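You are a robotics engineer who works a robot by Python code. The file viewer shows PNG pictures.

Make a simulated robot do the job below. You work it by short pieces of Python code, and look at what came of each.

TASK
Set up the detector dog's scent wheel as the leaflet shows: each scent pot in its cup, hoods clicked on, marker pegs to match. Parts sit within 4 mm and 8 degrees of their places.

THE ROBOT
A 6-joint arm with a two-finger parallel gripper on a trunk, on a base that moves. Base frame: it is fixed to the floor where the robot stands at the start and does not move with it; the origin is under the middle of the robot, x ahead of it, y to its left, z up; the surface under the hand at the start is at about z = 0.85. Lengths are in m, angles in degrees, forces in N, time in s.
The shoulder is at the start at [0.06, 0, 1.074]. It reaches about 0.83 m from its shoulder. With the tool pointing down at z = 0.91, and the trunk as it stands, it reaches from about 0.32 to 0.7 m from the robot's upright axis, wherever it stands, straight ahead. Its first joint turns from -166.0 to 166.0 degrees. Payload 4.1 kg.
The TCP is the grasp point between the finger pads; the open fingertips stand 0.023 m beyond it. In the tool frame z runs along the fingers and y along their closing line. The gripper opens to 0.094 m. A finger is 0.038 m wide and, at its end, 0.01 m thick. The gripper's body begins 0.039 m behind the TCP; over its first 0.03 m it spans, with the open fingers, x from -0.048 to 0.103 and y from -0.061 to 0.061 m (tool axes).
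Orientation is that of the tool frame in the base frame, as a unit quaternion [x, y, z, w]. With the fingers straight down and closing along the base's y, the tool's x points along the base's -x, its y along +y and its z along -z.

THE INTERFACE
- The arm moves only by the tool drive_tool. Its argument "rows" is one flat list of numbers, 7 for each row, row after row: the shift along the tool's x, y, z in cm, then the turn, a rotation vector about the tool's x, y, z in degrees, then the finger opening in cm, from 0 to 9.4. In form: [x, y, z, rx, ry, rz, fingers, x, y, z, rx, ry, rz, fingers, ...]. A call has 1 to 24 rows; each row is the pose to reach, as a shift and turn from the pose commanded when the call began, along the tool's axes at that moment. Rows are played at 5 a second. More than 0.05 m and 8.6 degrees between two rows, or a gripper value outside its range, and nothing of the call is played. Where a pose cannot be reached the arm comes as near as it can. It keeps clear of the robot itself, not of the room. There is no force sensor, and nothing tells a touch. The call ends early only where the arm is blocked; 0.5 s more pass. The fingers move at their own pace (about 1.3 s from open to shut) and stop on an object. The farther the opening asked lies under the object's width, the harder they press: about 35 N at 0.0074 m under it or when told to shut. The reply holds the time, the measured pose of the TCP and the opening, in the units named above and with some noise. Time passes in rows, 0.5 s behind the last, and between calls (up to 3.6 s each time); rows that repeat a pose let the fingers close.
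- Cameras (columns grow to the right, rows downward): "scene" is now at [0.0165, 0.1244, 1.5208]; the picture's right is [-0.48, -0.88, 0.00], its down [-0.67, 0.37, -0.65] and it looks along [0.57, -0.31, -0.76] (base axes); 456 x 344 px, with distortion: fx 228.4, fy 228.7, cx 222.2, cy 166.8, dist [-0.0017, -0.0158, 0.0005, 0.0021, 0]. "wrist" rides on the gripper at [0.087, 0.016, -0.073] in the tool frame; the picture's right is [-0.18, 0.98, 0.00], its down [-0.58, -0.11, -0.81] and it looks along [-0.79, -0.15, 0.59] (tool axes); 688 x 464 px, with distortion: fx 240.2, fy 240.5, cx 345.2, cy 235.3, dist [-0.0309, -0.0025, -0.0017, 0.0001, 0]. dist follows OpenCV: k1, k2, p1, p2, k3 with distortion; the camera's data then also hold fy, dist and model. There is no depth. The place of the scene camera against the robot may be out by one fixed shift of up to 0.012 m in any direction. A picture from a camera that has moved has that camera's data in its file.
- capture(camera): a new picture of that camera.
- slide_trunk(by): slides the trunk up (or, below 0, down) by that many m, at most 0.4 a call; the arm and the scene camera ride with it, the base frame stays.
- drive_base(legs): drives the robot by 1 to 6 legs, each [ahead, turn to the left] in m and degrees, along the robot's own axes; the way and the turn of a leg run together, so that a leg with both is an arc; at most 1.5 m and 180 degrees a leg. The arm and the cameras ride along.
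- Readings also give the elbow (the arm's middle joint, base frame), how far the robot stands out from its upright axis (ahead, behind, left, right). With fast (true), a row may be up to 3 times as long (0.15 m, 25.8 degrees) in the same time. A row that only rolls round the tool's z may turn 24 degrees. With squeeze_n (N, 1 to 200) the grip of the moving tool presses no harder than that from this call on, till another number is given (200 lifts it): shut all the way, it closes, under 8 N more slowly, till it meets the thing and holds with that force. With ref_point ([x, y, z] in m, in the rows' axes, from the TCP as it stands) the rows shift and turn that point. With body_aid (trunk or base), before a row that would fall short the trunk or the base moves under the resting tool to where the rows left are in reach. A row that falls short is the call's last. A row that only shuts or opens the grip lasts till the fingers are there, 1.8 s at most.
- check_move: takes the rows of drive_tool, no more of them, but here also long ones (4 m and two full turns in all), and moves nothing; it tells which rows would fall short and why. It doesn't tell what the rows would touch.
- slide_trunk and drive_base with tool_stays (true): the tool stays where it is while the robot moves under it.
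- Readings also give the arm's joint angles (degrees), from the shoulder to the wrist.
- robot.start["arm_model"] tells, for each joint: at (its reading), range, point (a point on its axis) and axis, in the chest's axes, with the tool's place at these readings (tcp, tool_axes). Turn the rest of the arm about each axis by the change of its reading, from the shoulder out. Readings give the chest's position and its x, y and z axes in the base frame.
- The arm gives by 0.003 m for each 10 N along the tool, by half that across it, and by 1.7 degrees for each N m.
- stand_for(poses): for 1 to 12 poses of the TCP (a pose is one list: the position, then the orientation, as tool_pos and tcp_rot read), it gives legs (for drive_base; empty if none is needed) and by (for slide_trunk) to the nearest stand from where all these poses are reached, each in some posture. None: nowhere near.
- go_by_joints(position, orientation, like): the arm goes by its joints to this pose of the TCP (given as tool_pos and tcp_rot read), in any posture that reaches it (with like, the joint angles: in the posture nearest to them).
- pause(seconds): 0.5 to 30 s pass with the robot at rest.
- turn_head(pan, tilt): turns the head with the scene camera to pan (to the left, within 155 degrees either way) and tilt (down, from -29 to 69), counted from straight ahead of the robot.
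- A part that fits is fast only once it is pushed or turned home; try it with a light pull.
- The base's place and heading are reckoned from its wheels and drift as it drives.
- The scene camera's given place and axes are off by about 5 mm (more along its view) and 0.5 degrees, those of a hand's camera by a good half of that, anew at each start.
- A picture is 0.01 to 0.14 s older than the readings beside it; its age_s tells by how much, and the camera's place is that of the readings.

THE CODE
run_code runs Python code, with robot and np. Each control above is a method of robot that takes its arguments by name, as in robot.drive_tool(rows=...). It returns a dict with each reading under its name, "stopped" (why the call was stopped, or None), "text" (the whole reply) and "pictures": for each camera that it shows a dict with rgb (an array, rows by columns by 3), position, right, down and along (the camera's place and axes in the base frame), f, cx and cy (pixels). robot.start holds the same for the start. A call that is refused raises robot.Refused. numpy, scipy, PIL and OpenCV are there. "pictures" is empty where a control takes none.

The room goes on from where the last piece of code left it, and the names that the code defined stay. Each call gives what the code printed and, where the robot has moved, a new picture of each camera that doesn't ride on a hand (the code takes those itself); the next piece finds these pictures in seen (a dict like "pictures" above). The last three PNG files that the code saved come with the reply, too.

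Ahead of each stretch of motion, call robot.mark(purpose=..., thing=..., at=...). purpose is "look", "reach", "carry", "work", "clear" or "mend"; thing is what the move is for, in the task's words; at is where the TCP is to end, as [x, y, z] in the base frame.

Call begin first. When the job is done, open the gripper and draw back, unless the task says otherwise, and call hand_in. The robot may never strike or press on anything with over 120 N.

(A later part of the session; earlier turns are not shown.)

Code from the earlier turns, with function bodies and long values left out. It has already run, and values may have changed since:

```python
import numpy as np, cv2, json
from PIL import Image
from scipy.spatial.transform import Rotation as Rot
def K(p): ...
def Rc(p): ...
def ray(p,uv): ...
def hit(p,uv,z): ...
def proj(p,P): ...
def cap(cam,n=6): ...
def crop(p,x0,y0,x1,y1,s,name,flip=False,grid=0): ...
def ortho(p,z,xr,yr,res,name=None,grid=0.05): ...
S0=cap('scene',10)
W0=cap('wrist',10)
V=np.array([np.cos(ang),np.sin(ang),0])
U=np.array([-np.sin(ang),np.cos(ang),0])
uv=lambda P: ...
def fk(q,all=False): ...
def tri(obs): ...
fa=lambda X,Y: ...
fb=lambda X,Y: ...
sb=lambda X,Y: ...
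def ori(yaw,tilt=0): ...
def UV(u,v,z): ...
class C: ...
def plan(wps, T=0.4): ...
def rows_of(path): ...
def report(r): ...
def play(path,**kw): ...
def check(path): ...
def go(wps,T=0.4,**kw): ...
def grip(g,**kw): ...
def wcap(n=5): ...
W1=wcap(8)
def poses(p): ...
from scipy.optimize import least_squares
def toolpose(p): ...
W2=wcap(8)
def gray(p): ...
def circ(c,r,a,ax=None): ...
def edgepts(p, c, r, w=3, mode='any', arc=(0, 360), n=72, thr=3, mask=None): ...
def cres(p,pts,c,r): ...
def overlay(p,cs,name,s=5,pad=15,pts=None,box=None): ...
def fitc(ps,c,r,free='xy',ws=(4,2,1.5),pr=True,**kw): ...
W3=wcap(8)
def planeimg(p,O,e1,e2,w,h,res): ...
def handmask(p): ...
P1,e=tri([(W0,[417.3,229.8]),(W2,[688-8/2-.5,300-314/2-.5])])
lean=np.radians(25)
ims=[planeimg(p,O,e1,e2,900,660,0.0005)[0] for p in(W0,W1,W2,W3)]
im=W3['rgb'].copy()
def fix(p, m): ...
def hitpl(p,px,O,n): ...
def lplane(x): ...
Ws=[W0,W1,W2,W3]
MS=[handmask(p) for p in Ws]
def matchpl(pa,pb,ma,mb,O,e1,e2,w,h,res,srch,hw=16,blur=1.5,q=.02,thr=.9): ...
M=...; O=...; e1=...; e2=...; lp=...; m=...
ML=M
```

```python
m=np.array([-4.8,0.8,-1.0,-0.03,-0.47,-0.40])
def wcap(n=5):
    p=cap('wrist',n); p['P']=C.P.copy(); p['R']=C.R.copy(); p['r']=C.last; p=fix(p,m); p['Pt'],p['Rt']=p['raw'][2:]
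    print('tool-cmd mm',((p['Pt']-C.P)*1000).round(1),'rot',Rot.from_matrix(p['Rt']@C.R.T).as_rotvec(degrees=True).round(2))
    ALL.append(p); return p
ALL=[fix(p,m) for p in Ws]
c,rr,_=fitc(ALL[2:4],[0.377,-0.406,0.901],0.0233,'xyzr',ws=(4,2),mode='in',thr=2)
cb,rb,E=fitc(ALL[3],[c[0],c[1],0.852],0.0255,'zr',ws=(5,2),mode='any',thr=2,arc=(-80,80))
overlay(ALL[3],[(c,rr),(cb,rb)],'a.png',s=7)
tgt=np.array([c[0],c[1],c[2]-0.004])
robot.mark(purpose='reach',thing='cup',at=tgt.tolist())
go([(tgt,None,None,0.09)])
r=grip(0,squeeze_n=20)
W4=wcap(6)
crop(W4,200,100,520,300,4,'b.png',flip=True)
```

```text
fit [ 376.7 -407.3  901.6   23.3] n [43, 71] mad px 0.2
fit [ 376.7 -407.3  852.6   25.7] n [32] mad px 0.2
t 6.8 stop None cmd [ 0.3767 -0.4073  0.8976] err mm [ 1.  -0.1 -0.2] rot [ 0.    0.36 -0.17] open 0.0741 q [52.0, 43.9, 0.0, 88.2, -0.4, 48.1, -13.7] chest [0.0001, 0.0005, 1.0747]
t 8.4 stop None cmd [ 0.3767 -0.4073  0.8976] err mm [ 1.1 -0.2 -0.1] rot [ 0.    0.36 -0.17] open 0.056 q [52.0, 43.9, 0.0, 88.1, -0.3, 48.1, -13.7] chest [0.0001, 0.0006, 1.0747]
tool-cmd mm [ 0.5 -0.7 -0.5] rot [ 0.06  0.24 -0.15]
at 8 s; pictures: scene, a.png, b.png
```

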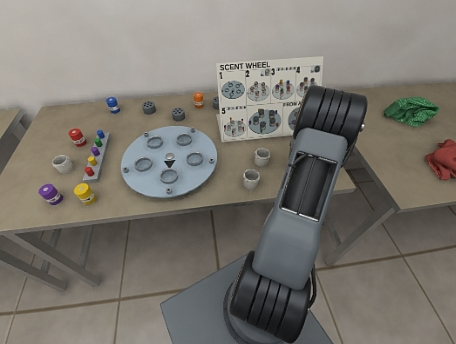

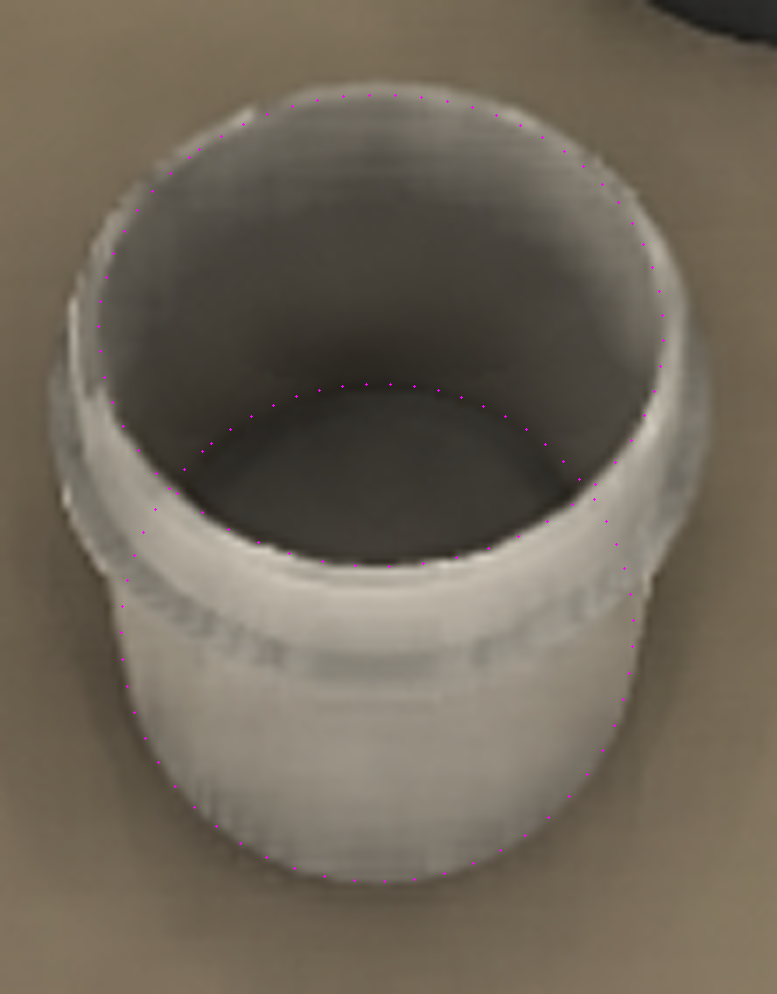

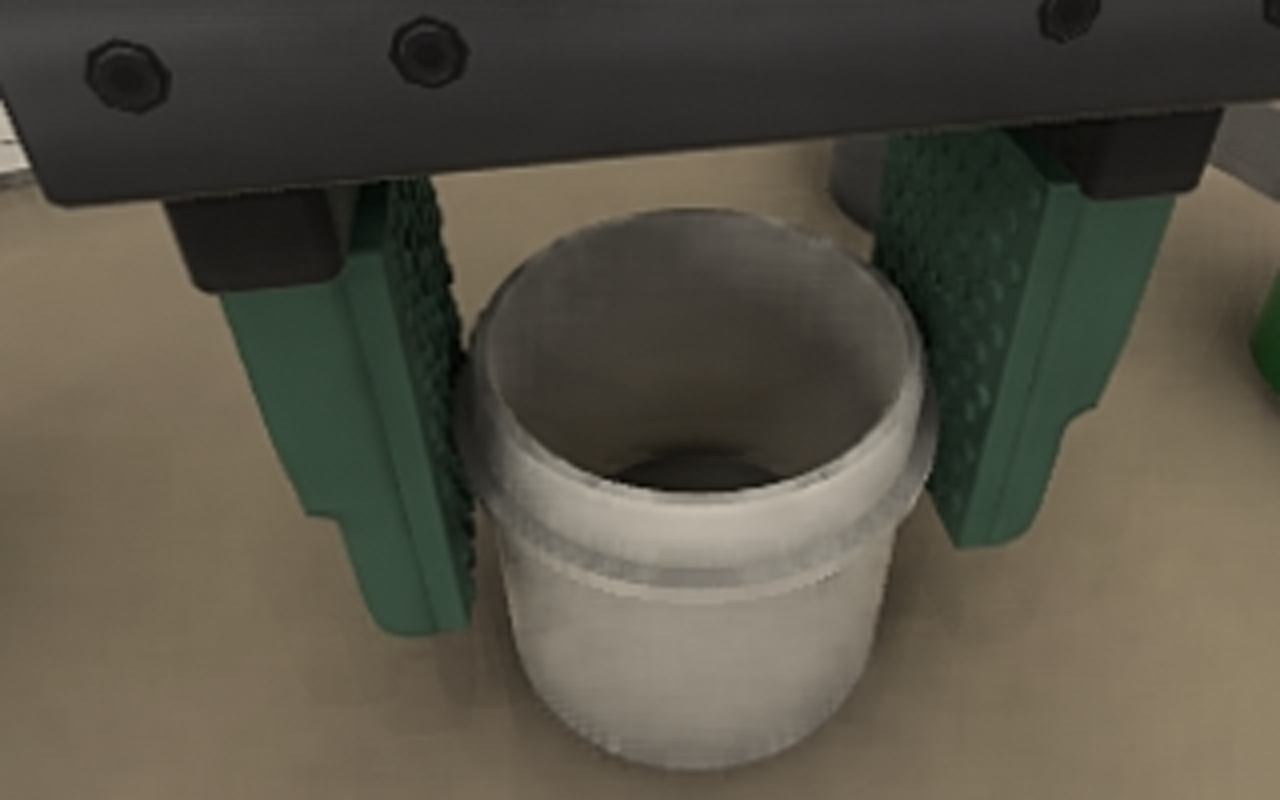

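```python
def intool(p,P): return p['Rt'].T@(np.array(P)-p['Pt'])
c,rr,_=fitc(W4,[0.3767,-0.4073,0.9016],0.0233,'xyz',ws=(6,3,2),mode='in',thr=2)
cb,rb,E=fitc(W4,[c[0],c[1],0.8526],0.0257,'xy',ws=(5,2),mode='any',thr=2,arc=(-60,60))
print('in tool rim',intool(W4,c)*1000,'bottom',intool(W4,cb)*1000)
ctr=hit(S0,sb(748,381),0.886); print(ctr)
for px in [(745,477),(616,416),(674,308),(821,294),(873,391)]: print(hit(S0,sb(*px),0.894),hit(S0,sb(*px),0.894)-ctr)
r4=hit(S0,sb(873,391),0.894)+[0.003,-0.002,0]
pre=np.array([r4[0],r4[1],0.897+0.045+0.028])
path=plan([(C.P+[0,0,0.088],None,None,0.15),(pre+[-0.03,-0.04,0.016],ori(0),None,0.22),(pre,ori(5),None,0.15)])
print(len(path),check(path))
robot.mark(purpose='carry',thing='cup',at=[r4[0],r4[1],0.928])
play(path)
W5=wcap(8)
crop(W5,0,0,688,300,2,'a.png',flip=True)
```

```text
fit [ 375.8 -404.1  903.5   23.3] n [54] mad px 0.26
fit [ 376.7 -406.   852.6   25.7] n [24] mad px 0.07
in tool rim [ 3.53891329  2.15484498 -6.37403994] bottom [ 1.46919664  1.39794328 44.48622144]
[0.63433618 0.01604455 0.886     ]
[0.54046617 0.05120867 0.894     ] [-0.09387001  0.03516412  0.008     ]
[0.63995053 0.1145914  0.894     ] [0.00561435 0.09854685 0.008     ]
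[0.73050426 0.04159269 0.894     ] [0.09616808 0.02554814 0.008     ]
[ 0.68914137 -0.06760334  0.894     ] [ 0.05480518 -0.0836479   0.008     ]
[ 0.57198291 -0.06089535  0.894     ] [-0.06235328 -0.0769399   0.008     ]
15 every row is in reach
t 11.9 stop None cmd [ 0.575  -0.0629  0.97  ] err mm [ 0.5  1.  -2.3] rot [-0.24  0.22  0.04] open 0.056 q [6.8, 37.4, 0.0, 86.0, -0.2, 56.8, -11.7] chest [0.0001, 0.0006, 1.0747]
tool-cmd mm [ 0.1  0.5 -2.3] rot [-0.06  0.37 -0.08]
at 12 s; pictures: scene, a.png
```

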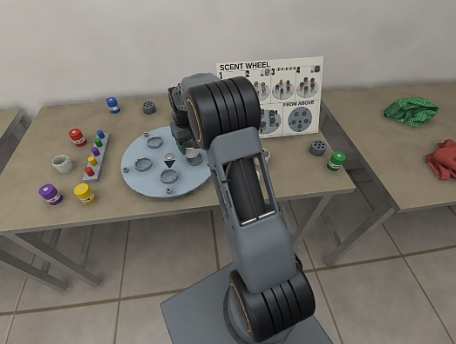

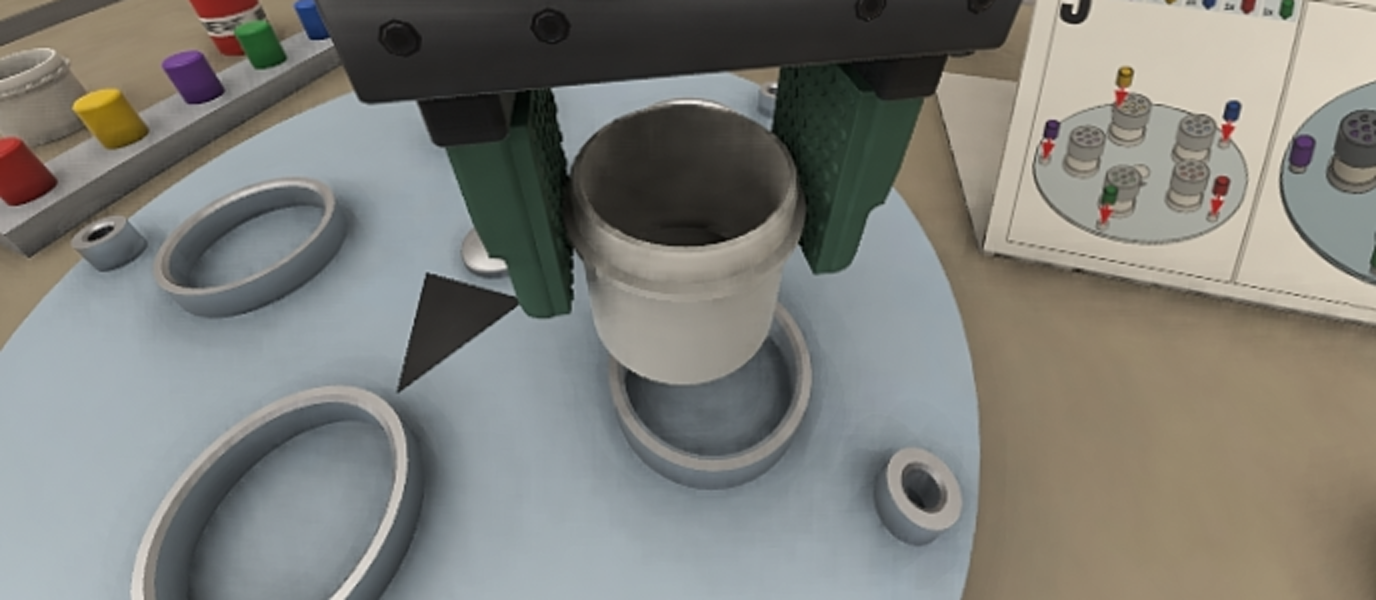

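```python
fl=lambda X,Y:[688-(X+.5)/2-.5,300-(Y+.5)/2-.5]
A0=ALL[0]
mk5=handmask(W5)
z=0.897
g={'r4':fl(710,380),'r0':fl(270,520),'r1':fl(248,237),'s4':fl(922,490),'s1':fl(101,232)}
g={k:hit(W5,v,z) for k,v in g.items()}; print(g)
R_={}
for k in('r0','r1'):
    c,rr,E=fitc(W5,g[k],0.0275,'xyr',ws=(10,5,3),mode='ridge',thr=.5) if False else fitc(W5,g[k],0.028,'xyr',ws=(12,6,3),mode='in',thr=3)
    c,rr,E=fitc([W5,A0],c,rr,'xyzr',ws=(3,2,1.5),mode='in',thr=3)
    c2,r2,E=fitc([W5,A0],c,rr+.003,'xyzr',ws=(3,2,1.5),mode='out',thr=3)
    R_[k]=[(c,rr),(c2,r2)]
z=c[2]
c,rr,E=fitc(W5,hit(W5,fl(710,378),z),rr,'xyr',ws=(8,4,2),mode='in',thr=3,arc=(-115,115))
c2,r2,E=fitc(W5,c,rr+.003,'xyr',ws=(3,2),mode='out',thr=3,arc=(-115,115))
R_['r4']=[(c,rr),(c2,r2)]
overlay(W5,sum(R_.values(),[]),'a.png')
overlay(W5,R_['r4'],'b.png',s=7,pad=30)
```

```text
{'r4': array([ 0.56039365, -0.06858024,  0.897     ]), 'r0': array([0.53453516, 0.04477706, 0.897     ]), 'r1': array([0.63034764, 0.10521162, 0.897     ]), 's4': array([ 0.52658066, -0.11908805,  0.897     ]), 's1': array([0.63737273, 0.16992938, 0.897     ])}
fit [535.3  44.5 897.   28.2] n [49] mad px 0.75
fit [535.8  45.6 895.   28.5] n [37, 46] mad px 0.62
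fit [537.1  44.9 896.7  31.2] n [49, 40] mad px 0.2
fit [633.4 106.3 897.   26.6] n [68] mad px 0.17
fit [632.6 105.3 897.8  26.4] n [68, 63] mad px 0.2
fit [636.5 110.3 894.1  30.1] n [51, 36] mad px 0.23
fit [557.5 -68.  897.8  25.5] n [31] mad px 0.39
fit [567.5 -69.2 897.8  31.2] n [38] mad px 0.08
at 12 s; pictures: a.png, b.png
```

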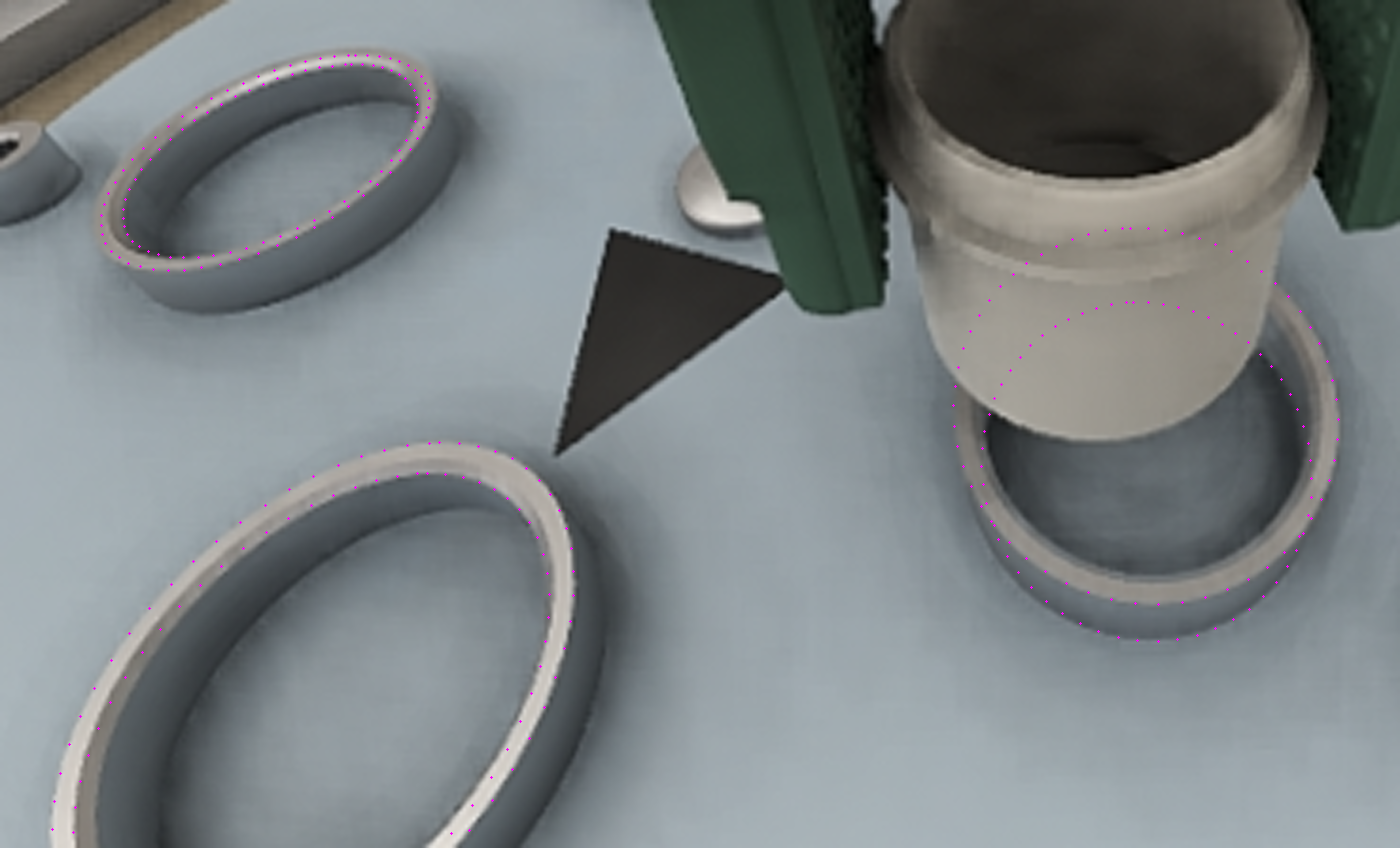

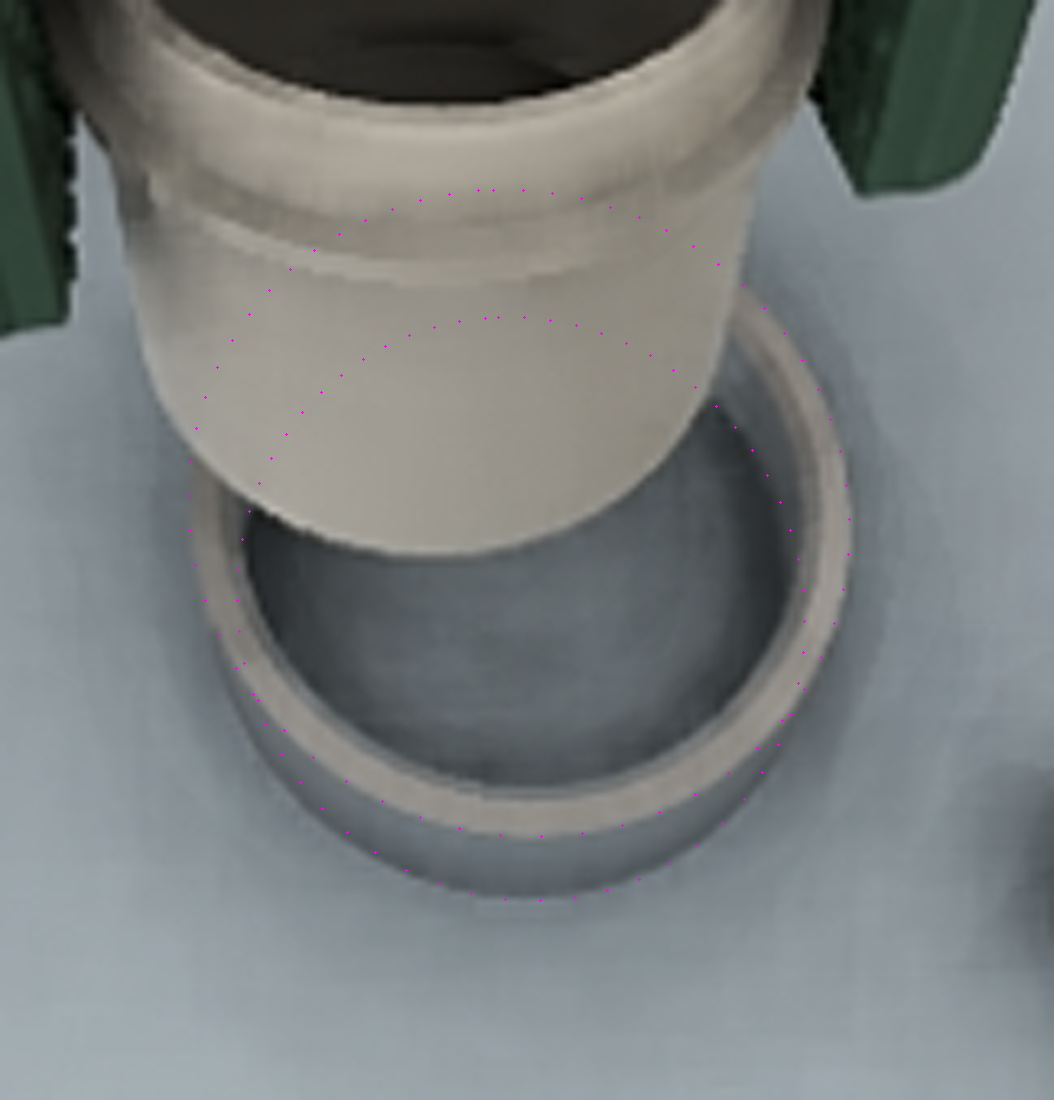

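```python
def warm(p):
    q=dict(p); G=p['rgb'].astype(float); q['g']=np.repeat(((G[...,0]-G[...,2])*2+G.mean(2)*.5)[...,None],3,2); return q
# wheel model: x,y,phi, ring pitch, ring r, ring z, socket pitch, socket r, socket z, disc r, disc z   (mm, deg)
WH=np.array([632.,9.,159.3,100,31,896.5,164,9.3,899,180,885.])
def wheel(w):
    out={}
    for k in range(5):
        a=np.radians(w[2]-72*k); d=np.array([np.cos(a),np.sin(a)])
        out['r%d'%k]=(np.r_[w[:2]+w[3]*d,w[5]]/1000,w[4]/1000); out['s%d'%k]=(np.r_[w[:2]+w[6]*d,w[8]]/1000,w[7]/1000)
    out['disc']=(np.r_[w[:2],w[10]]/1000,w[9]/1000); return out
def cylmask(p,c,r,z0,z1,m=None):
    m=np.zeros(p['rgb'].shape[:2],np.uint8) if m is None else m.astype(np.uint8)
    a=np.linspace(0,6.28,40); q=np.r_[proj(p,circ([c[0],c[1],z0],r,a)),proj(p,circ([c[0],c[1],z1],r,a))]; q=q[q[:,0]>-5000]
    if len(q)>3: cv2.fillConvexPoly(m,cv2.convexHull(q.round().astype(np.int32)),1)
    return m>0
def hm(p):
    q=dict(p); 
    if 'raw' in q:
        q['position']=q['raw'][0]; q['right'],q['down'],q['along']=q['raw'][1].T
    return handmask(q)
W5['mask']=cylmask(W5,W5['Pt'],.031,W5['Pt'][2]-.047,W5['Pt'][2]+.008,hm(W5)); ALL[0]['mask']=hm(ALL[0])
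def wedges(p,w,wd,keys=None):
    E={}; pw=warm(p)
    for k,(c,r) in wheel(w).items():
        if keys and k not in keys: continue
        if k=='disc':
            d=p['position']-c; h=np.degrees(np.arccos(min(1,r/np.linalg.norm(d[:2])))) if np.linalg.norm(d[:2])>r else -20
            e=edgepts(pw,c,r,wd,'in',arc=(h+20,340-h),n=180,thr=6,mask=p['mask'])
        else: e=edgepts(pw,c,r,wd,'out',n=48 if k[0]=='r' else 24,thr=5,mask=p['mask'])
        if len(e)>=5: E[k]=e
    return E
Ws.append(W5); MS.append(W5['mask'])
O,e1,e2,n=lplane(lp); F=[fix(p,m) for p in Ws]
ML+=[(i,j)+matchpl(F[i],F[j],MS[i],MS[j],O,e1,e2,900,680,.0005,10) for i,j in[(1,4),(2,4),(3,4)]]
VW=[ALL[0],W5]
for wd in(6,3,2):
    EW=[wedges(fix(p,m),WH,wd) for p in VW]
    def res(x):
        F=[fix(p,x[:6]) for p in Ws]; O,e1,e2,n=lplane(x[6:9]); o=[]
        for i,j,a,b in ML:
            if len(a): o.append((proj(F[j],hitpl(F[i],a,O,n))-b).ravel())
        wm=wheel(x[9:])
        for p,E in zip(VW,EW):
            f=fix(p,x[:6])
            for k,e in E.items(): o.append(cres(f,e,*wm[k]))
        return np.concatenate(o+[x[:3]/3*.3,x[3:6]/.3*.3])
    s=least_squares(res,np.r_[m,lp,WH],loss='cauchy',f_scale=max(.3,wd/8)); m=s.x[:6]; lp=s.x[6:9]; WH=s.x[9:]
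    np.set_printoptions(suppress=True,linewidth=160)
    print(s.x.round(2),np.median(abs(s.fun)).round(3))
print((np.sqrt(np.diag(np.linalg.inv(s.jac.T@s.jac)))*.2).round(2)); print([{k:len(e) for k,e in E.items()} for E in EW])
overlay(fix(W5,m),list(wheel(WH).values()),'a.png',pts=np.concatenate(list(EW[1].values())),box=(180,0,688,290))
overlay(fix(ALL[0],m),list(wheel(WH).values()),'b.png',pts=np.concatenate(list(EW[0].values())),box=(430,130,660,280),s=6)
```

```text
[ -4.25  -0.42  -0.3   -0.1   -0.24  -0.23 666.5   31.37  -1.93 627.88   7.26 159.14  98.47  30.64 899.31 161.87   9.09 899.3  179.38 884.17] 0.257
[ -4.39  -2.16  -0.09  -0.01  -0.21  -0.14 665.29  31.03  -1.03 627.95   5.68 159.08  98.46  30.63 899.24 161.75   9.01 899.27 179.13 884.49] 0.193
[ -4.33  -2.07  -0.06  -0.01  -0.21  -0.13 664.93  30.83  -0.81 627.95   5.8  159.08  98.5   30.64 899.13 161.81   9.01 899.21 179.87 882.82] 0.171
[0.13 0.4  0.09 0.02 0.01 0.01 0.44 0.15 0.17 0.25 0.36 0.02 0.13 0.04 0.2  0.21 0.02 0.2  0.26 0.28]
[{'r0': 27, 's0': 24, 'r1': 17, 's1': 21, 'disc': 27}, {'r0': 33, 'r1': 48, 's1': 13, 'r4': 25, 's4': 24, 'disc': 47}]
at 12 s; pictures: a.png, b.png
```

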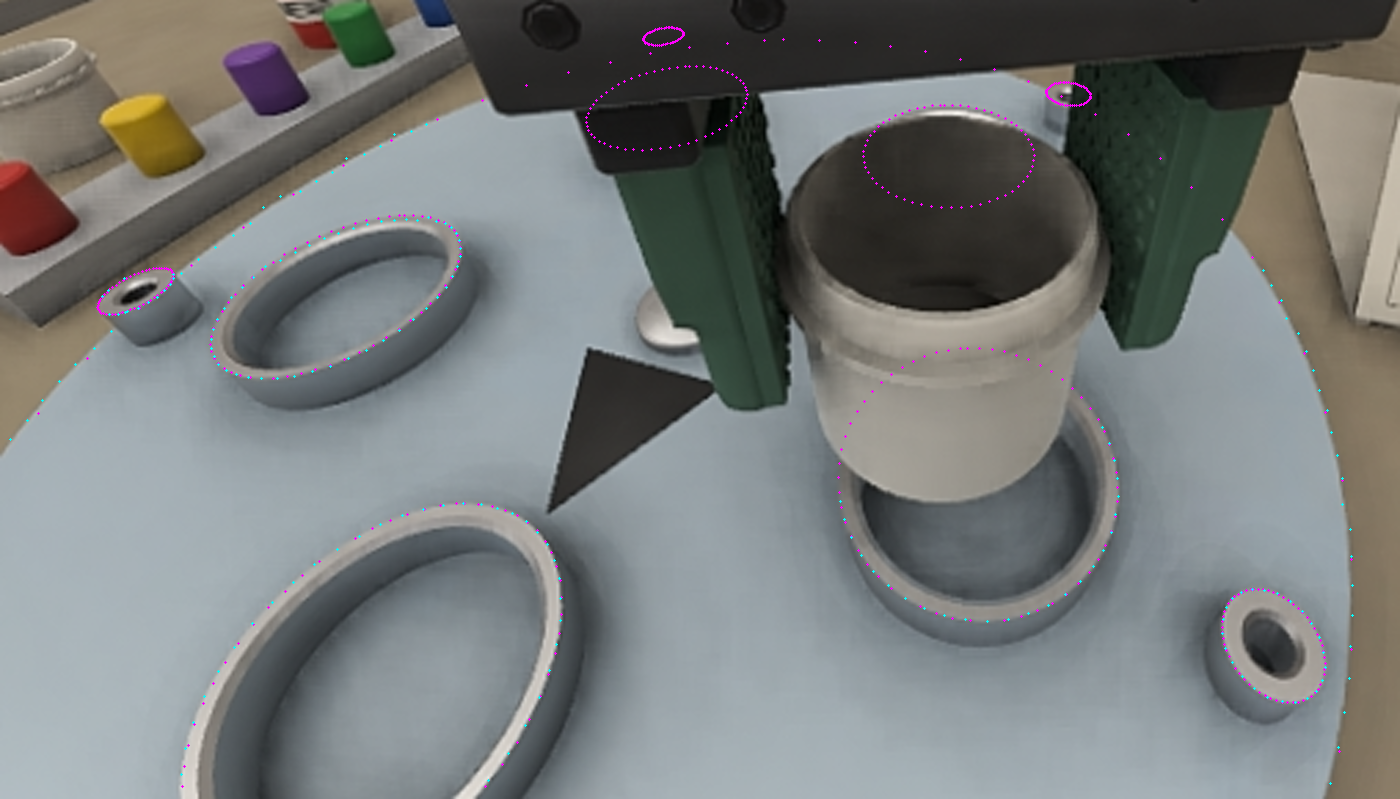

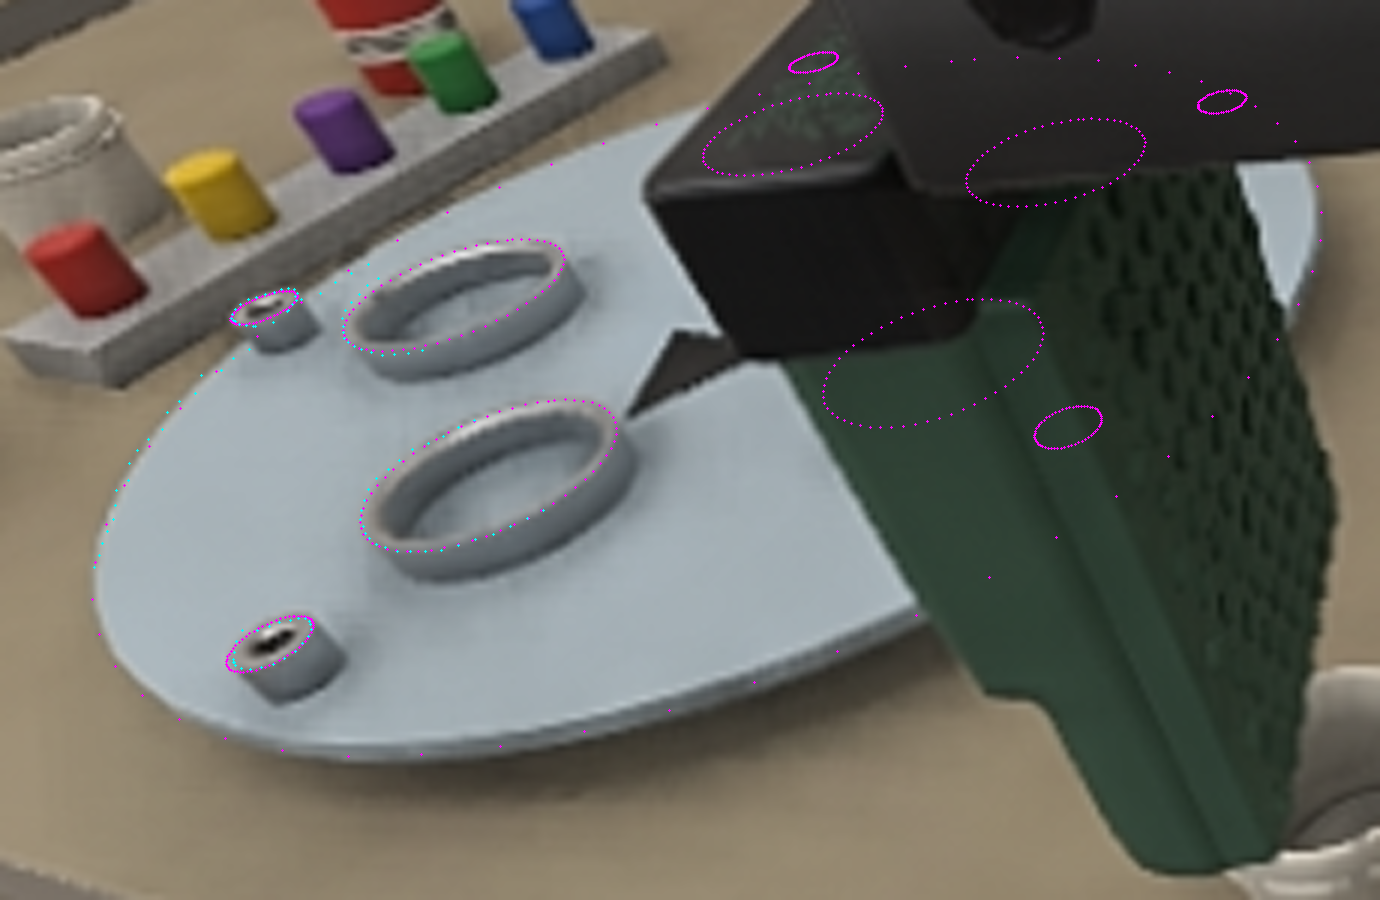

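```python
F2,F3,F4,F5=[fix(p,m) for p in(ALL[2],ALL[3],W4,W5)]
c,rr,_=fitc([F2,F3],[0.376,-0.408,0.901],0.0233,'xyzr',ws=(5,3,2),mode='in',thr=2)
cb,rb,E=fitc(F3,[c[0],c[1],0.852],0.0255,'zr',ws=(5,2),mode='any',thr=2,arc=(-80,80))
c4,_,E=fitc(F4,cb,rb,'xy',ws=(8,4,2),mode='any',thr=2,arc=(-60,60)); h4=intool(W4,c4); print(h4*1000)
c4,_,E=fitc(F4,c4,rb,'xyz',ws=(2,2),mode='any',thr=2,arc=(-65,65));  print(intool(W4,c4)*1000)
c5,_,E=fitc(F5,W5['Pt']+W5['Rt']@h4,rb,'xy',ws=(4,2),mode='any',thr=2,arc=(-65,65)); h5=intool(W5,c5); print(h5*1000)
c6,_,E=fitc(F5,c5,rb,'xyz',ws=(2,2),mode='any',thr=2,arc=(-68,68)); print(intool(W5,c6)*1000)
ct,_,E=fitc(F5,c5+[0,0,c[2]-cb[2]],rr,'xy',ws=(4,2),mode='in',thr=2,arc=(-80,80)); print(intool(W5,ct)*1000)
wm=wheel(WH); print(wm['r4'], c5)
for arc,mode in [((-70,70),'any')]:
    cc,rc,E=fitc(F5,wm['r4'][0]-[0,0,.012],wm['r4'][1],'z',ws=(4,2),mode='any',arc=(-45,45),thr=2)
overlay(F5,[(c5,rb),(ct,rr),wm['r4'],(cc,rc),(wm['r4'][0],0.027)],'a.png',s=7)
```

```text
fit [ 375.3 -409.   900.2   23.4] n [43, 72] mad px 0.2
fit [ 375.3 -409.   851.4   25.9] n [32] mad px 0.09
fit [ 375.3 -407.6  851.4   25.9] n [24] mad px 0.1
[ 1.49886905 -0.74501585 45.7287001 ]
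fit [ 375.3 -407.5  851.6   25.9] n [26] mad px 0.09
[ 1.61523858 -0.73204121 45.47077262]
fit [573.3 -63.3 922.   25.9] n [26] mad px 0.1
[ 1.52467704 -0.74333574 45.72886809]
fit [573.1 -63.3 922.3  25.9] n [28] mad px 0.07
[ 1.68133962 -0.68604426 45.40820784]
fit [573.1 -63.5 970.9  23.4] n [31] mad px 0.15
[ 2.02211871 -0.95322945 -3.10618692]
(array([ 0.56606336, -0.0708319 ,  0.89913252]), np.float64(0.030641878034643157)) [ 0.57328748 -0.06332233  0.9220195 ]
fit [566.1 -70.8 884.8  30.6] n [18] mad px 0.1
at 12 s; pictures: a.png
```

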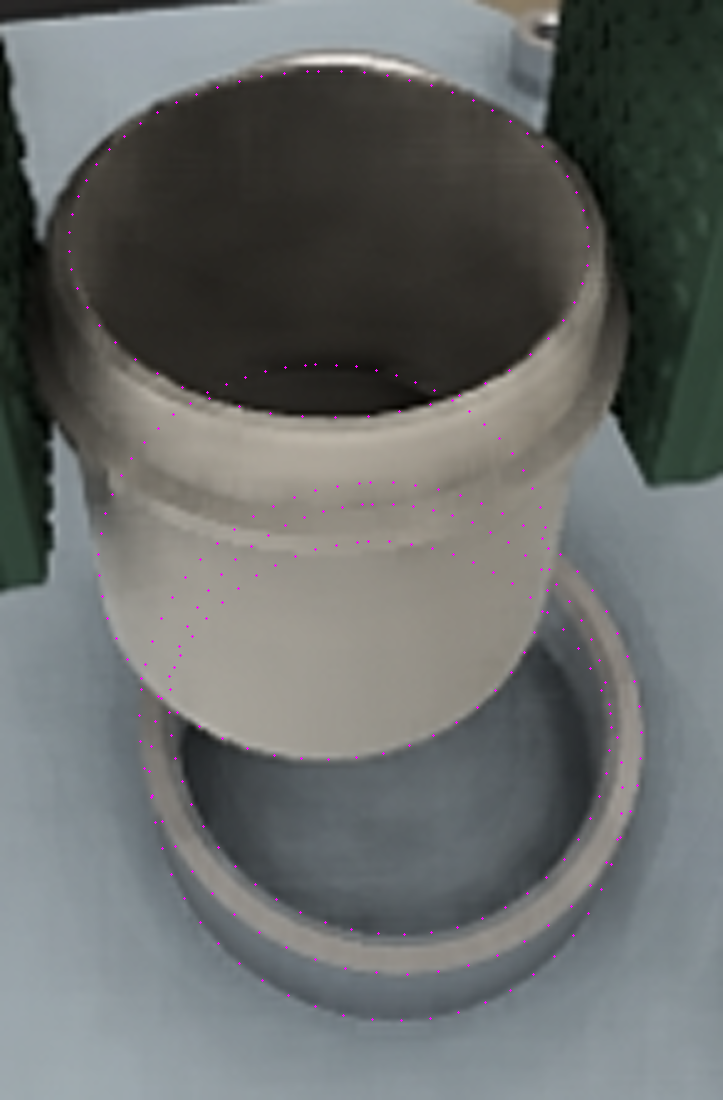

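```python
d=wm['r4'][0]+[0,0,0.0045]-c5
go([(C.P+d,None,None,0.06)])
W6=wcap(8)
c6,_,E=fitc(W6,W6['Pt']+W6['Rt']@h5,rb,'xy',ws=(3,2),mode='any',thr=2,arc=(-60,60)); print(intool(W6,c6)*1000)
W6['mask']=cylmask(W6,W6['Pt'],.0285,W6['Pt'][2]-.044,W6['Pt'][2]+.008,hm(W6))
for k in('r4','s4','r0','r1'):
    cr,_,E=fitc(warm(W6),*wm[k],'xy',ws=(4,2),mode='out',thr=5,mask=W6['mask'],pr=False); print(k,((cr-wm[k][0])*1000).round(1),len(E[0]))
print('cup-ring',(c6-wm['r4'][0])*1000)
overlay(W6,[(c6,rb),wm['r4'],wm['s4']],'a.png',s=7)
```

```text
t 13.1 stop None cmd [ 0.5678 -0.0704  0.9516] err mm [-0.1  0.5 -1.7] rot [-0.24  0.22  0.04] open 0.056 q [7.9, 37.9, 0.0, 88.4, -0.2, 53.8, -12.8] chest [0.0001, 0.0006, 1.0747]
tool-cmd mm [ 0.5 -1.  -2.5] rot [-0.02  0.33 -0.11]
fit [566.6 -72.3 903.4  25.9] n [24] mad px 0.1
[ 1.52070988 -0.72796584 45.72884859]
r4 [ 0.6 -0.4  0. ] 32
s4 [0.7 0.1 0. ] 72
r0 [ 0.6 -0.7  0. ] 62
r1 [-0.1 -1.6  0. ] 72
cup-ring [ 0.50425354 -1.42153219  4.23841007]
at 13 s; pictures: scene, a.png
```

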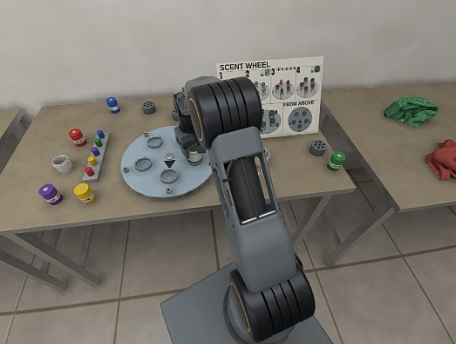

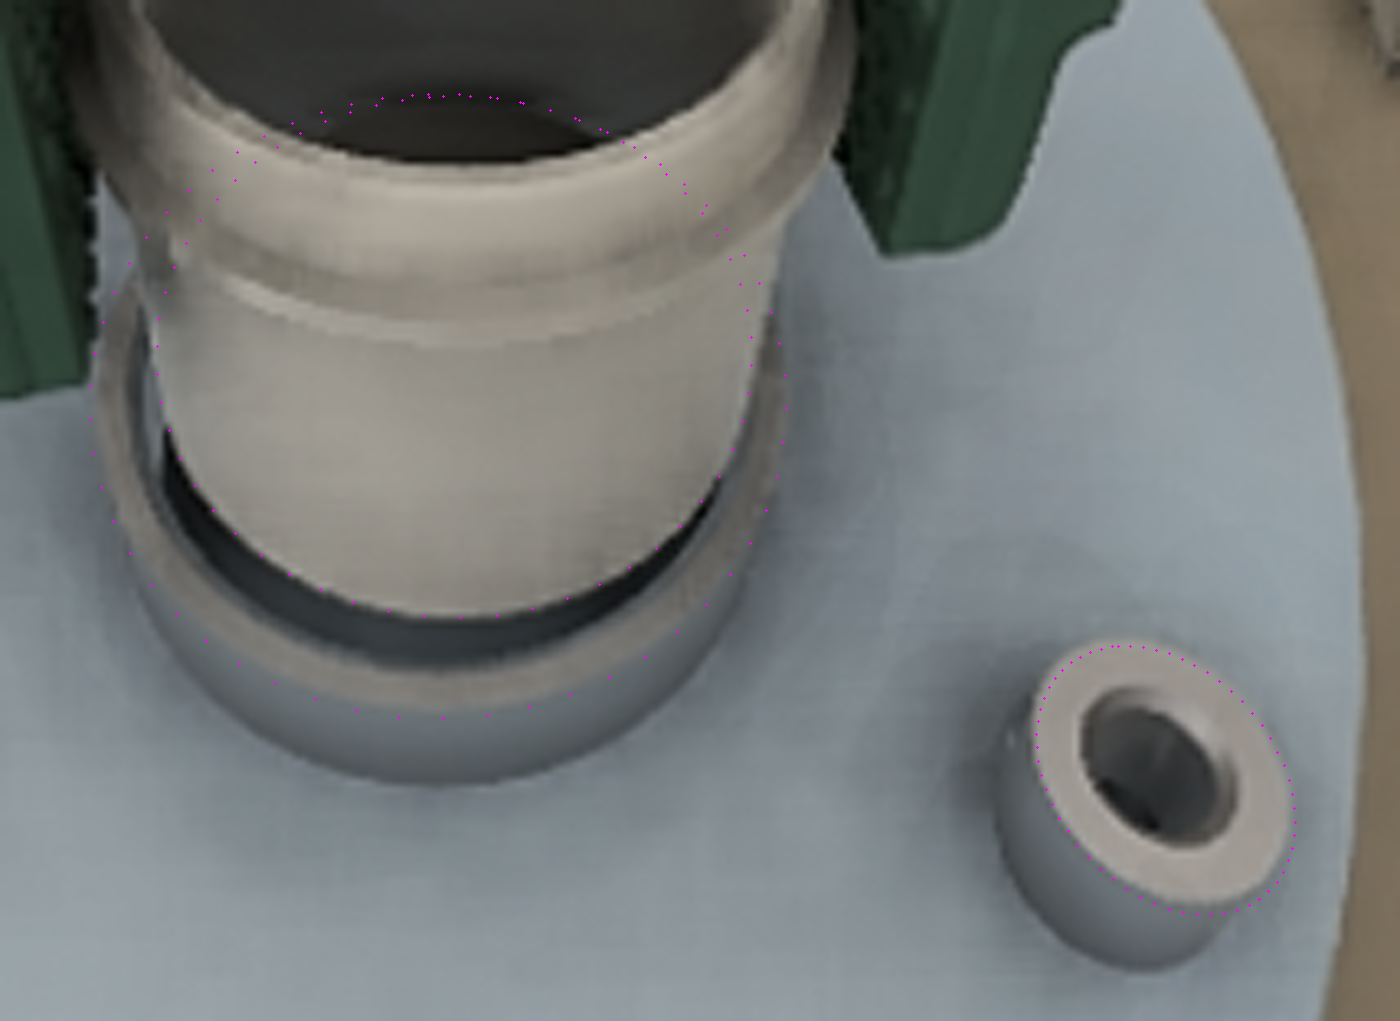

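```python
go([(C.P+[0,0.001,-0.003],None,None,0.02),(C.P+[0,0.001,-0.0185],None,None,0.035)])
W7=wcap(6)
ct,_,E=fitc(W7,W7['Pt']+W7['Rt']@np.array([.002,-.001,-.0031]),rr,'xy',ws=(4,2),mode='in',thr=2,arc=(-80,80)); print(intool(W7,ct)*1000)
crop(W7,200,60,520,280,4,'a.png',flip=True)
```

```text
t 14.4 stop None cmd [ 0.5678 -0.0694  0.9331] err mm [0.6 0.4 0.1] rot [-0.23  0.1   0.04] open 0.056 q [7.7, 39.5, 0.0, 88.9, -0.3, 51.7, -12.5] chest [-0.0001, 0.0007, 1.0748]
tool-cmd mm [0.4 0.3 0.6] rot [-0.1   0.31 -0.02]
fit [566.2 -70.2 936.9  23.4] n [30] mad px 0.21
[ 1.99386261 -0.96762923 -3.10007591]
at 14 s; pictures: scene, a.png
```

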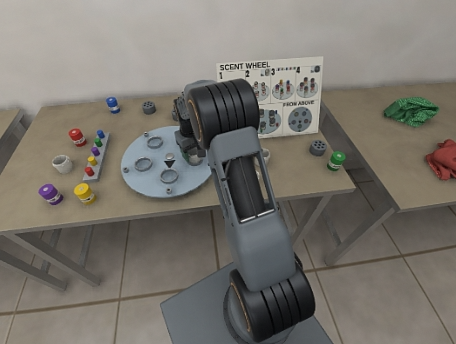

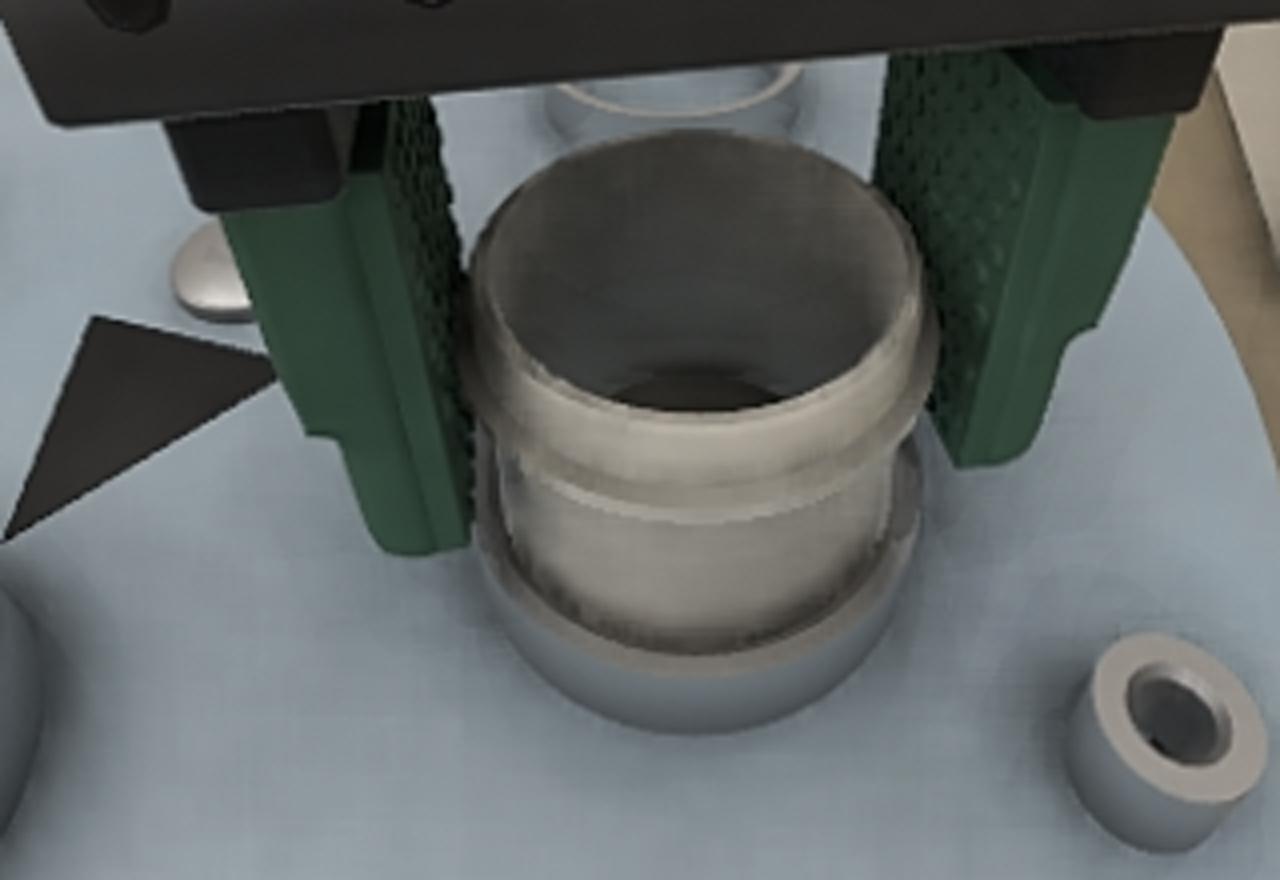

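```python
def corner(p,px,w=3):
    g=p['rgb'].mean(2).astype(np.float32)
    return cv2.cornerSubPix(g,np.array([[px]],np.float32),(w,w),(-1,-1),(3,40,1e-3))[0,0].astype(float)
F0=fix(ALL[0],m)
T=[hit(F5,corner(F5,fl(*x)),0.886) for x in[(398,392),(427,273)]]
for P in T:
    obs=[(p,corner(p,proj(p,P))) for p in(F5,W6,W7)]
    print(tri(obs))
print(tri([(F0,corner(F0,proj(F0,T[0]),2)),(W7,corner(W7,proj(W7,T[0])))]))
print(fitc([F5,W6,W7],wm['s4'][0],wm['s4'][1],'xyzr',ws=(3,2),mode='out',thr=4)[0])
print(fitc([F5,W6,W7],wm['r0'][0],wm['r0'][1],'xyzr',ws=(3,2),mode='out',thr=4)[0])
cr,rr_,_=fitc(warm(W7),*wm['r4'],'xy',ws=(3,2),mode='out',thr=4,arc=(-70,70))
cc,rc,E=fitc(W7,cr-[0,0,.012],rr_,'z',ws=(4,2),mode='any',arc=(-45,45),thr=2)
```

```text
(array([0.56817594, 0.0260525 , 0.88853849]), [array([-0.6,  0.2]), array([1.5, 0.1]), array([-0.8, -0.2])])
(array([0.61445307, 0.03146998, 0.88799707]), [array([-0.3, -0. ]), array([1.3, 0.1]), array([-0.9, -0. ])])
(array([0.57001217, 0.02775097, 0.88637261]), [array([ 0.3, -0.1]), array([-0.9,  0.3])])
fit [ 525.  -117.5  904.7    8.6] n [72, 69, 72] mad px 0.24
[ 0.52501948 -0.11745979  0.90471866]
fit [537.4  44.  894.8  31.5] n [49, 30, 25] mad px 0.35
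[0.53742198 0.04403602 0.89479228]
fit [567.  -70.3 899.1  30.6] n [27] mad px 0.26
fit [567.  -70.3 884.8  30.6] n [18] mad px 0.12
at 14 s; pictures: none, as the robot has not moved
```

```python
for p in (F5,W6):
  for k in('r0','r1'):
    cr,_,_=fitc(warm(p),*wm[k],'xy',ws=(3,2),mode='out',thr=5,pr=False)
    for r_ in(0.0265,0.027):
        try: cc,rc,E=fitc(p,cr-[0,0,.013],r_,'z',ws=(5,3),mode='out',arc=(130,230),thr=1)
        except Exception as e: print(e)
robot.mark(purpose='work',thing='cup, pressed home in its ring',at=(C.P-[0,0,.003]).tolist())
go([(C.P+[0,0,-0.003],None,None,0.02)],T=0.2)
W8=wcap(6); print(W8['Pt'],W7['Pt'])
ct,_,E=fitc(W8,W8['Pt']+W8['Rt']@np.array([.002,-.001,-.0031]),rr,'xy',ws=(4,2),mode='in',thr=2,arc=(-80,80)); print(intool(W8,ct)*1000)
crop(W8,200,60,520,280,4,'a.png',flip=True)
```

```text
fit [536.   41.2 885.1  26.5] n [19] mad px 0.09
fit [536.   41.2 884.4  27. ] n [19] mad px 0.09
fit [632.8 103.9 884.9  26.5] n [20] mad px 0.1
fit [632.8 103.9 884.6  27. ] n [20] mad px 0.1
fit [536.5  40.2 885.   26.5] n [18] mad px 0.05
fit [536.5  40.2 884.5  27. ] n [19] mad px 0.09
fit [632.9 102.6 885.   26.5] n [20] mad px 0.01
fit [632.9 102.6 884.7  27. ] n [20] mad px 0.08
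t 14.9 stop None cmd [ 0.5678 -0.0694  0.9301] err mm [0.7 0.3 3.1] rot [-0.23  0.1   0.04] open 0.056 q [7.7, 39.6, 0.0, 88.7, -0.2, 51.7, -12.5] chest [-0.0019, 0.0013, 1.0739]
tool-cmd mm [0.5 0.4 3.6] rot [-0.09  0.31 -0.02]
[ 0.56822508 -0.06904221  0.93373258] [ 0.56813051 -0.06905616  0.93374079]
fit [566.4 -70.2 936.8  23.4] n [30] mad px 0.21
[ 1.98299865 -0.98831692 -3.10010703]
at 15 s; pictures: scene, a.png
```

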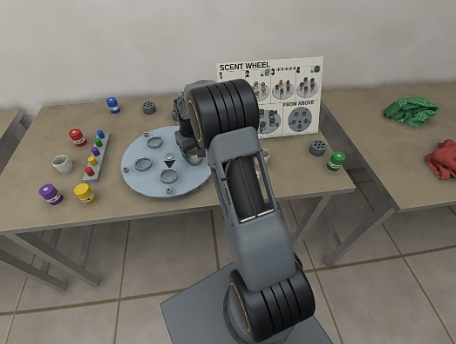

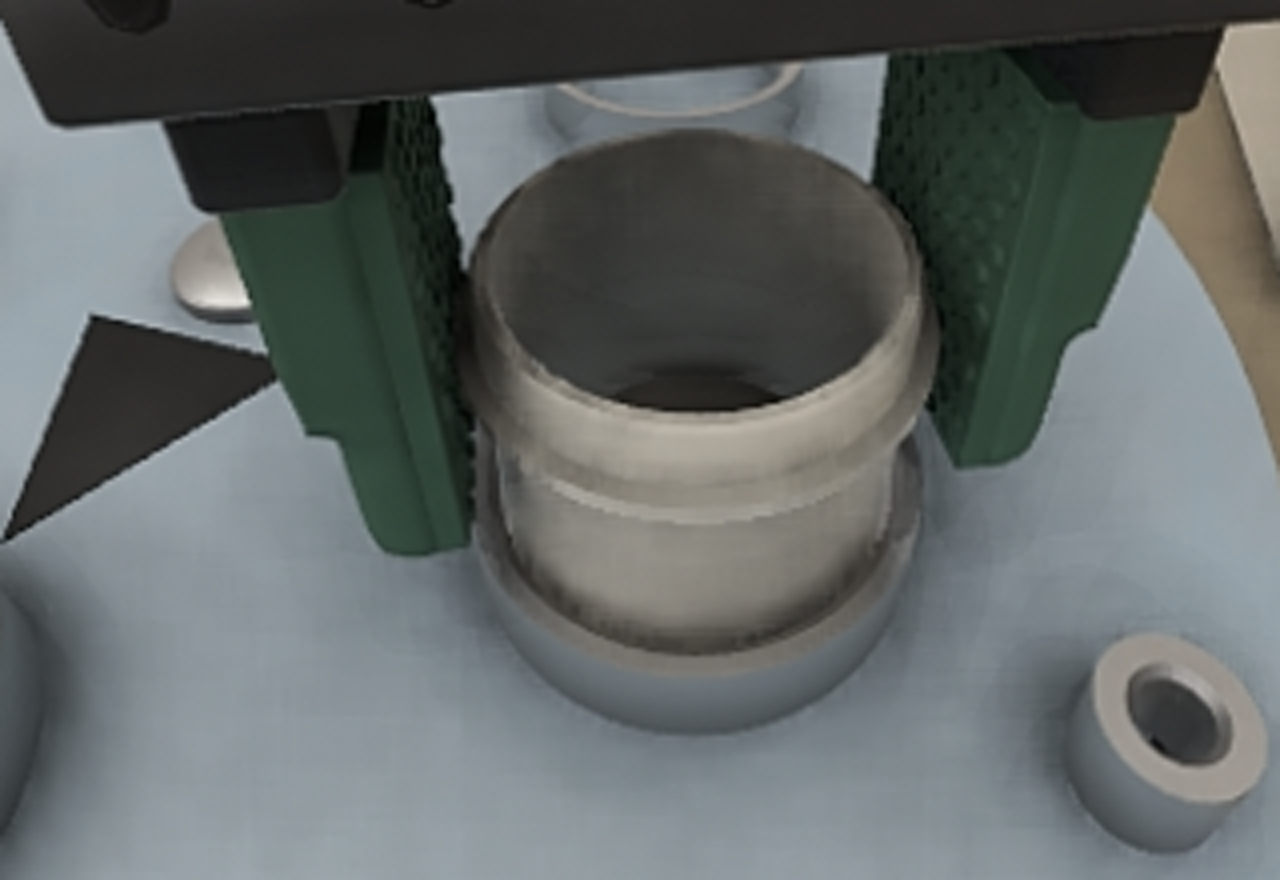

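```python
W9=wcap(6); print(W9['Pt'],W8['Pt'],np.abs(W9['rgb'].astype(float)-W8['rgb']).mean())
print(tri([(F0,corner(F0,[143,21])),(F3,corner(F3,[48,89]))]))
for P in T: print([hit(p,corner(p,proj(p,P)),0.886).round(4) for p in (F5,W6,W7,W8,W9)])
# bead width: silhouette
for z in(0.009,0.011,0.013):
    fitc(F3,[c[0],c[1],c[2]-z],0.028,'r',ws=(3,2),mode='any',arc=[(60,100),(260,300)],thr=2)
# cup B from three views
cB,rB,_=fitc([F0,F2,F3],[0.466,-0.302,0.900],0.0234,'xyzr',ws=(6,3,2),mode='in',thr=2)
fitc([F0,F2,F3],cB,0.0255,'xyzr',ws=(3,2),mode='out',thr=2,arc=(100,260))
fitc([F0,F3],[cB[0],cB[1],0.851],0.026,'zr',ws=(4,2),mode='any',thr=2,arc=(-60,60))
print(robot.capture(camera='wrist')['text'])
```

```text
tool-cmd mm [0.5 0.4 3.6] rot [-0.09  0.31 -0.02]
[ 0.56822508 -0.06904221  0.93373258] [ 0.56822508 -0.06904221  0.93373258] 4.139488940122962
(array([ 0.20162293, -0.52748453,  0.84730052]), [array([ 0.2, -0.3]), array([0.1, 0.6])])
[array([0.5694, 0.0278, 0.886 ]), array([0.5696, 0.0268, 0.886 ]), array([0.5701, 0.0285, 0.886 ]), array([0.5702, 0.0287, 0.886 ]), array([0.5702, 0.0287, 0.886 ])]
[array([0.6161, 0.0328, 0.886 ]), array([0.6162, 0.0319, 0.886 ]), array([0.6167, 0.0337, 0.886 ]), array([0.617 , 0.0341, 0.886 ]), array([0.617, 0.034, 0.886])]
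fit [ 375.3 -409.   891.2   28.4] n [14] mad px 0.22
fit [ 375.3 -409.   889.2   28.4] n [14] mad px 0.41
fit [ 375.3 -409.   887.2   28.4] n [14] mad px 0.54
fit [ 463.8 -302.5  900.5   23.4] n [72, 43, 72] mad px 0.32
fit [ 463.4 -302.6  900.7   25.3] n [32, 22, 32] mad px 0.21
fit [ 463.8 -302.5  852.2   25.8] n [20, 22] mad px 0.16
taken
at 15 s; pictures: none, as the robot has not moved
```

```python
RIM=0.9005; RCI=0.0234; RCO=0.0259
robot.mark(purpose='clear',thing='cup',at=(C.P+[0,0,.06]).tolist())
play([(C.P+[0,0,.004],C.R,0)]+[(C.P+[0,0,.004],C.R,7.4)]*3) if False else None
grip(7.4)
pre=np.array([cB[0],cB[1],RIM+0.046])
robot.mark(purpose='reach',thing='cup',at=[cB[0],cB[1],RIM-.004])
go([(C.P+[0,0,0.058],None,None,0.15),(pre+[0.02,0.04,0.03],ori(-20),None,0.22),(pre,ori(-24),None,0.15)])
Wa=wcap(6)
c,_,E=fitc(Wa,[cB[0],cB[1],RIM],RCI,'xy',ws=(8,4,2),mode='in',thr=2)
overlay(Wa,[(c,RCI),([c[0],c[1],.8514],RCO)],'a.png',box=(0,0,688,300))
```

```text
t 15.7 stop None cmd [ 0.5678 -0.0694  0.9301] err mm [-0.7  0.  -1.1] rot [-0.24  0.22 -0.07] open 0.0737 q [7.7, 40.0, 0.0, 89.0, -0.2, 51.2, -12.6] chest [-0.0014, 0.0013, 1.0736]
t 18.4 stop None cmd [ 0.4638 -0.3025  0.9465] err mm [ 1.6 -1.3  1.6] rot [-0.11  0.02  0.23] open 0.0737 q [36.8, 37.0, 0.0, 90.6, -0.1, 52.3, -13.0] chest [-0.0014, 0.0013, 1.0738]
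tool-cmd mm [ 1.9 -1.3  0.3] rot [-0.09  0.05  0.14]
fit [ 463.8 -302.1  900.5   23.4] n [71] mad px 0.19
at 18 s; pictures: scene, a.png
```

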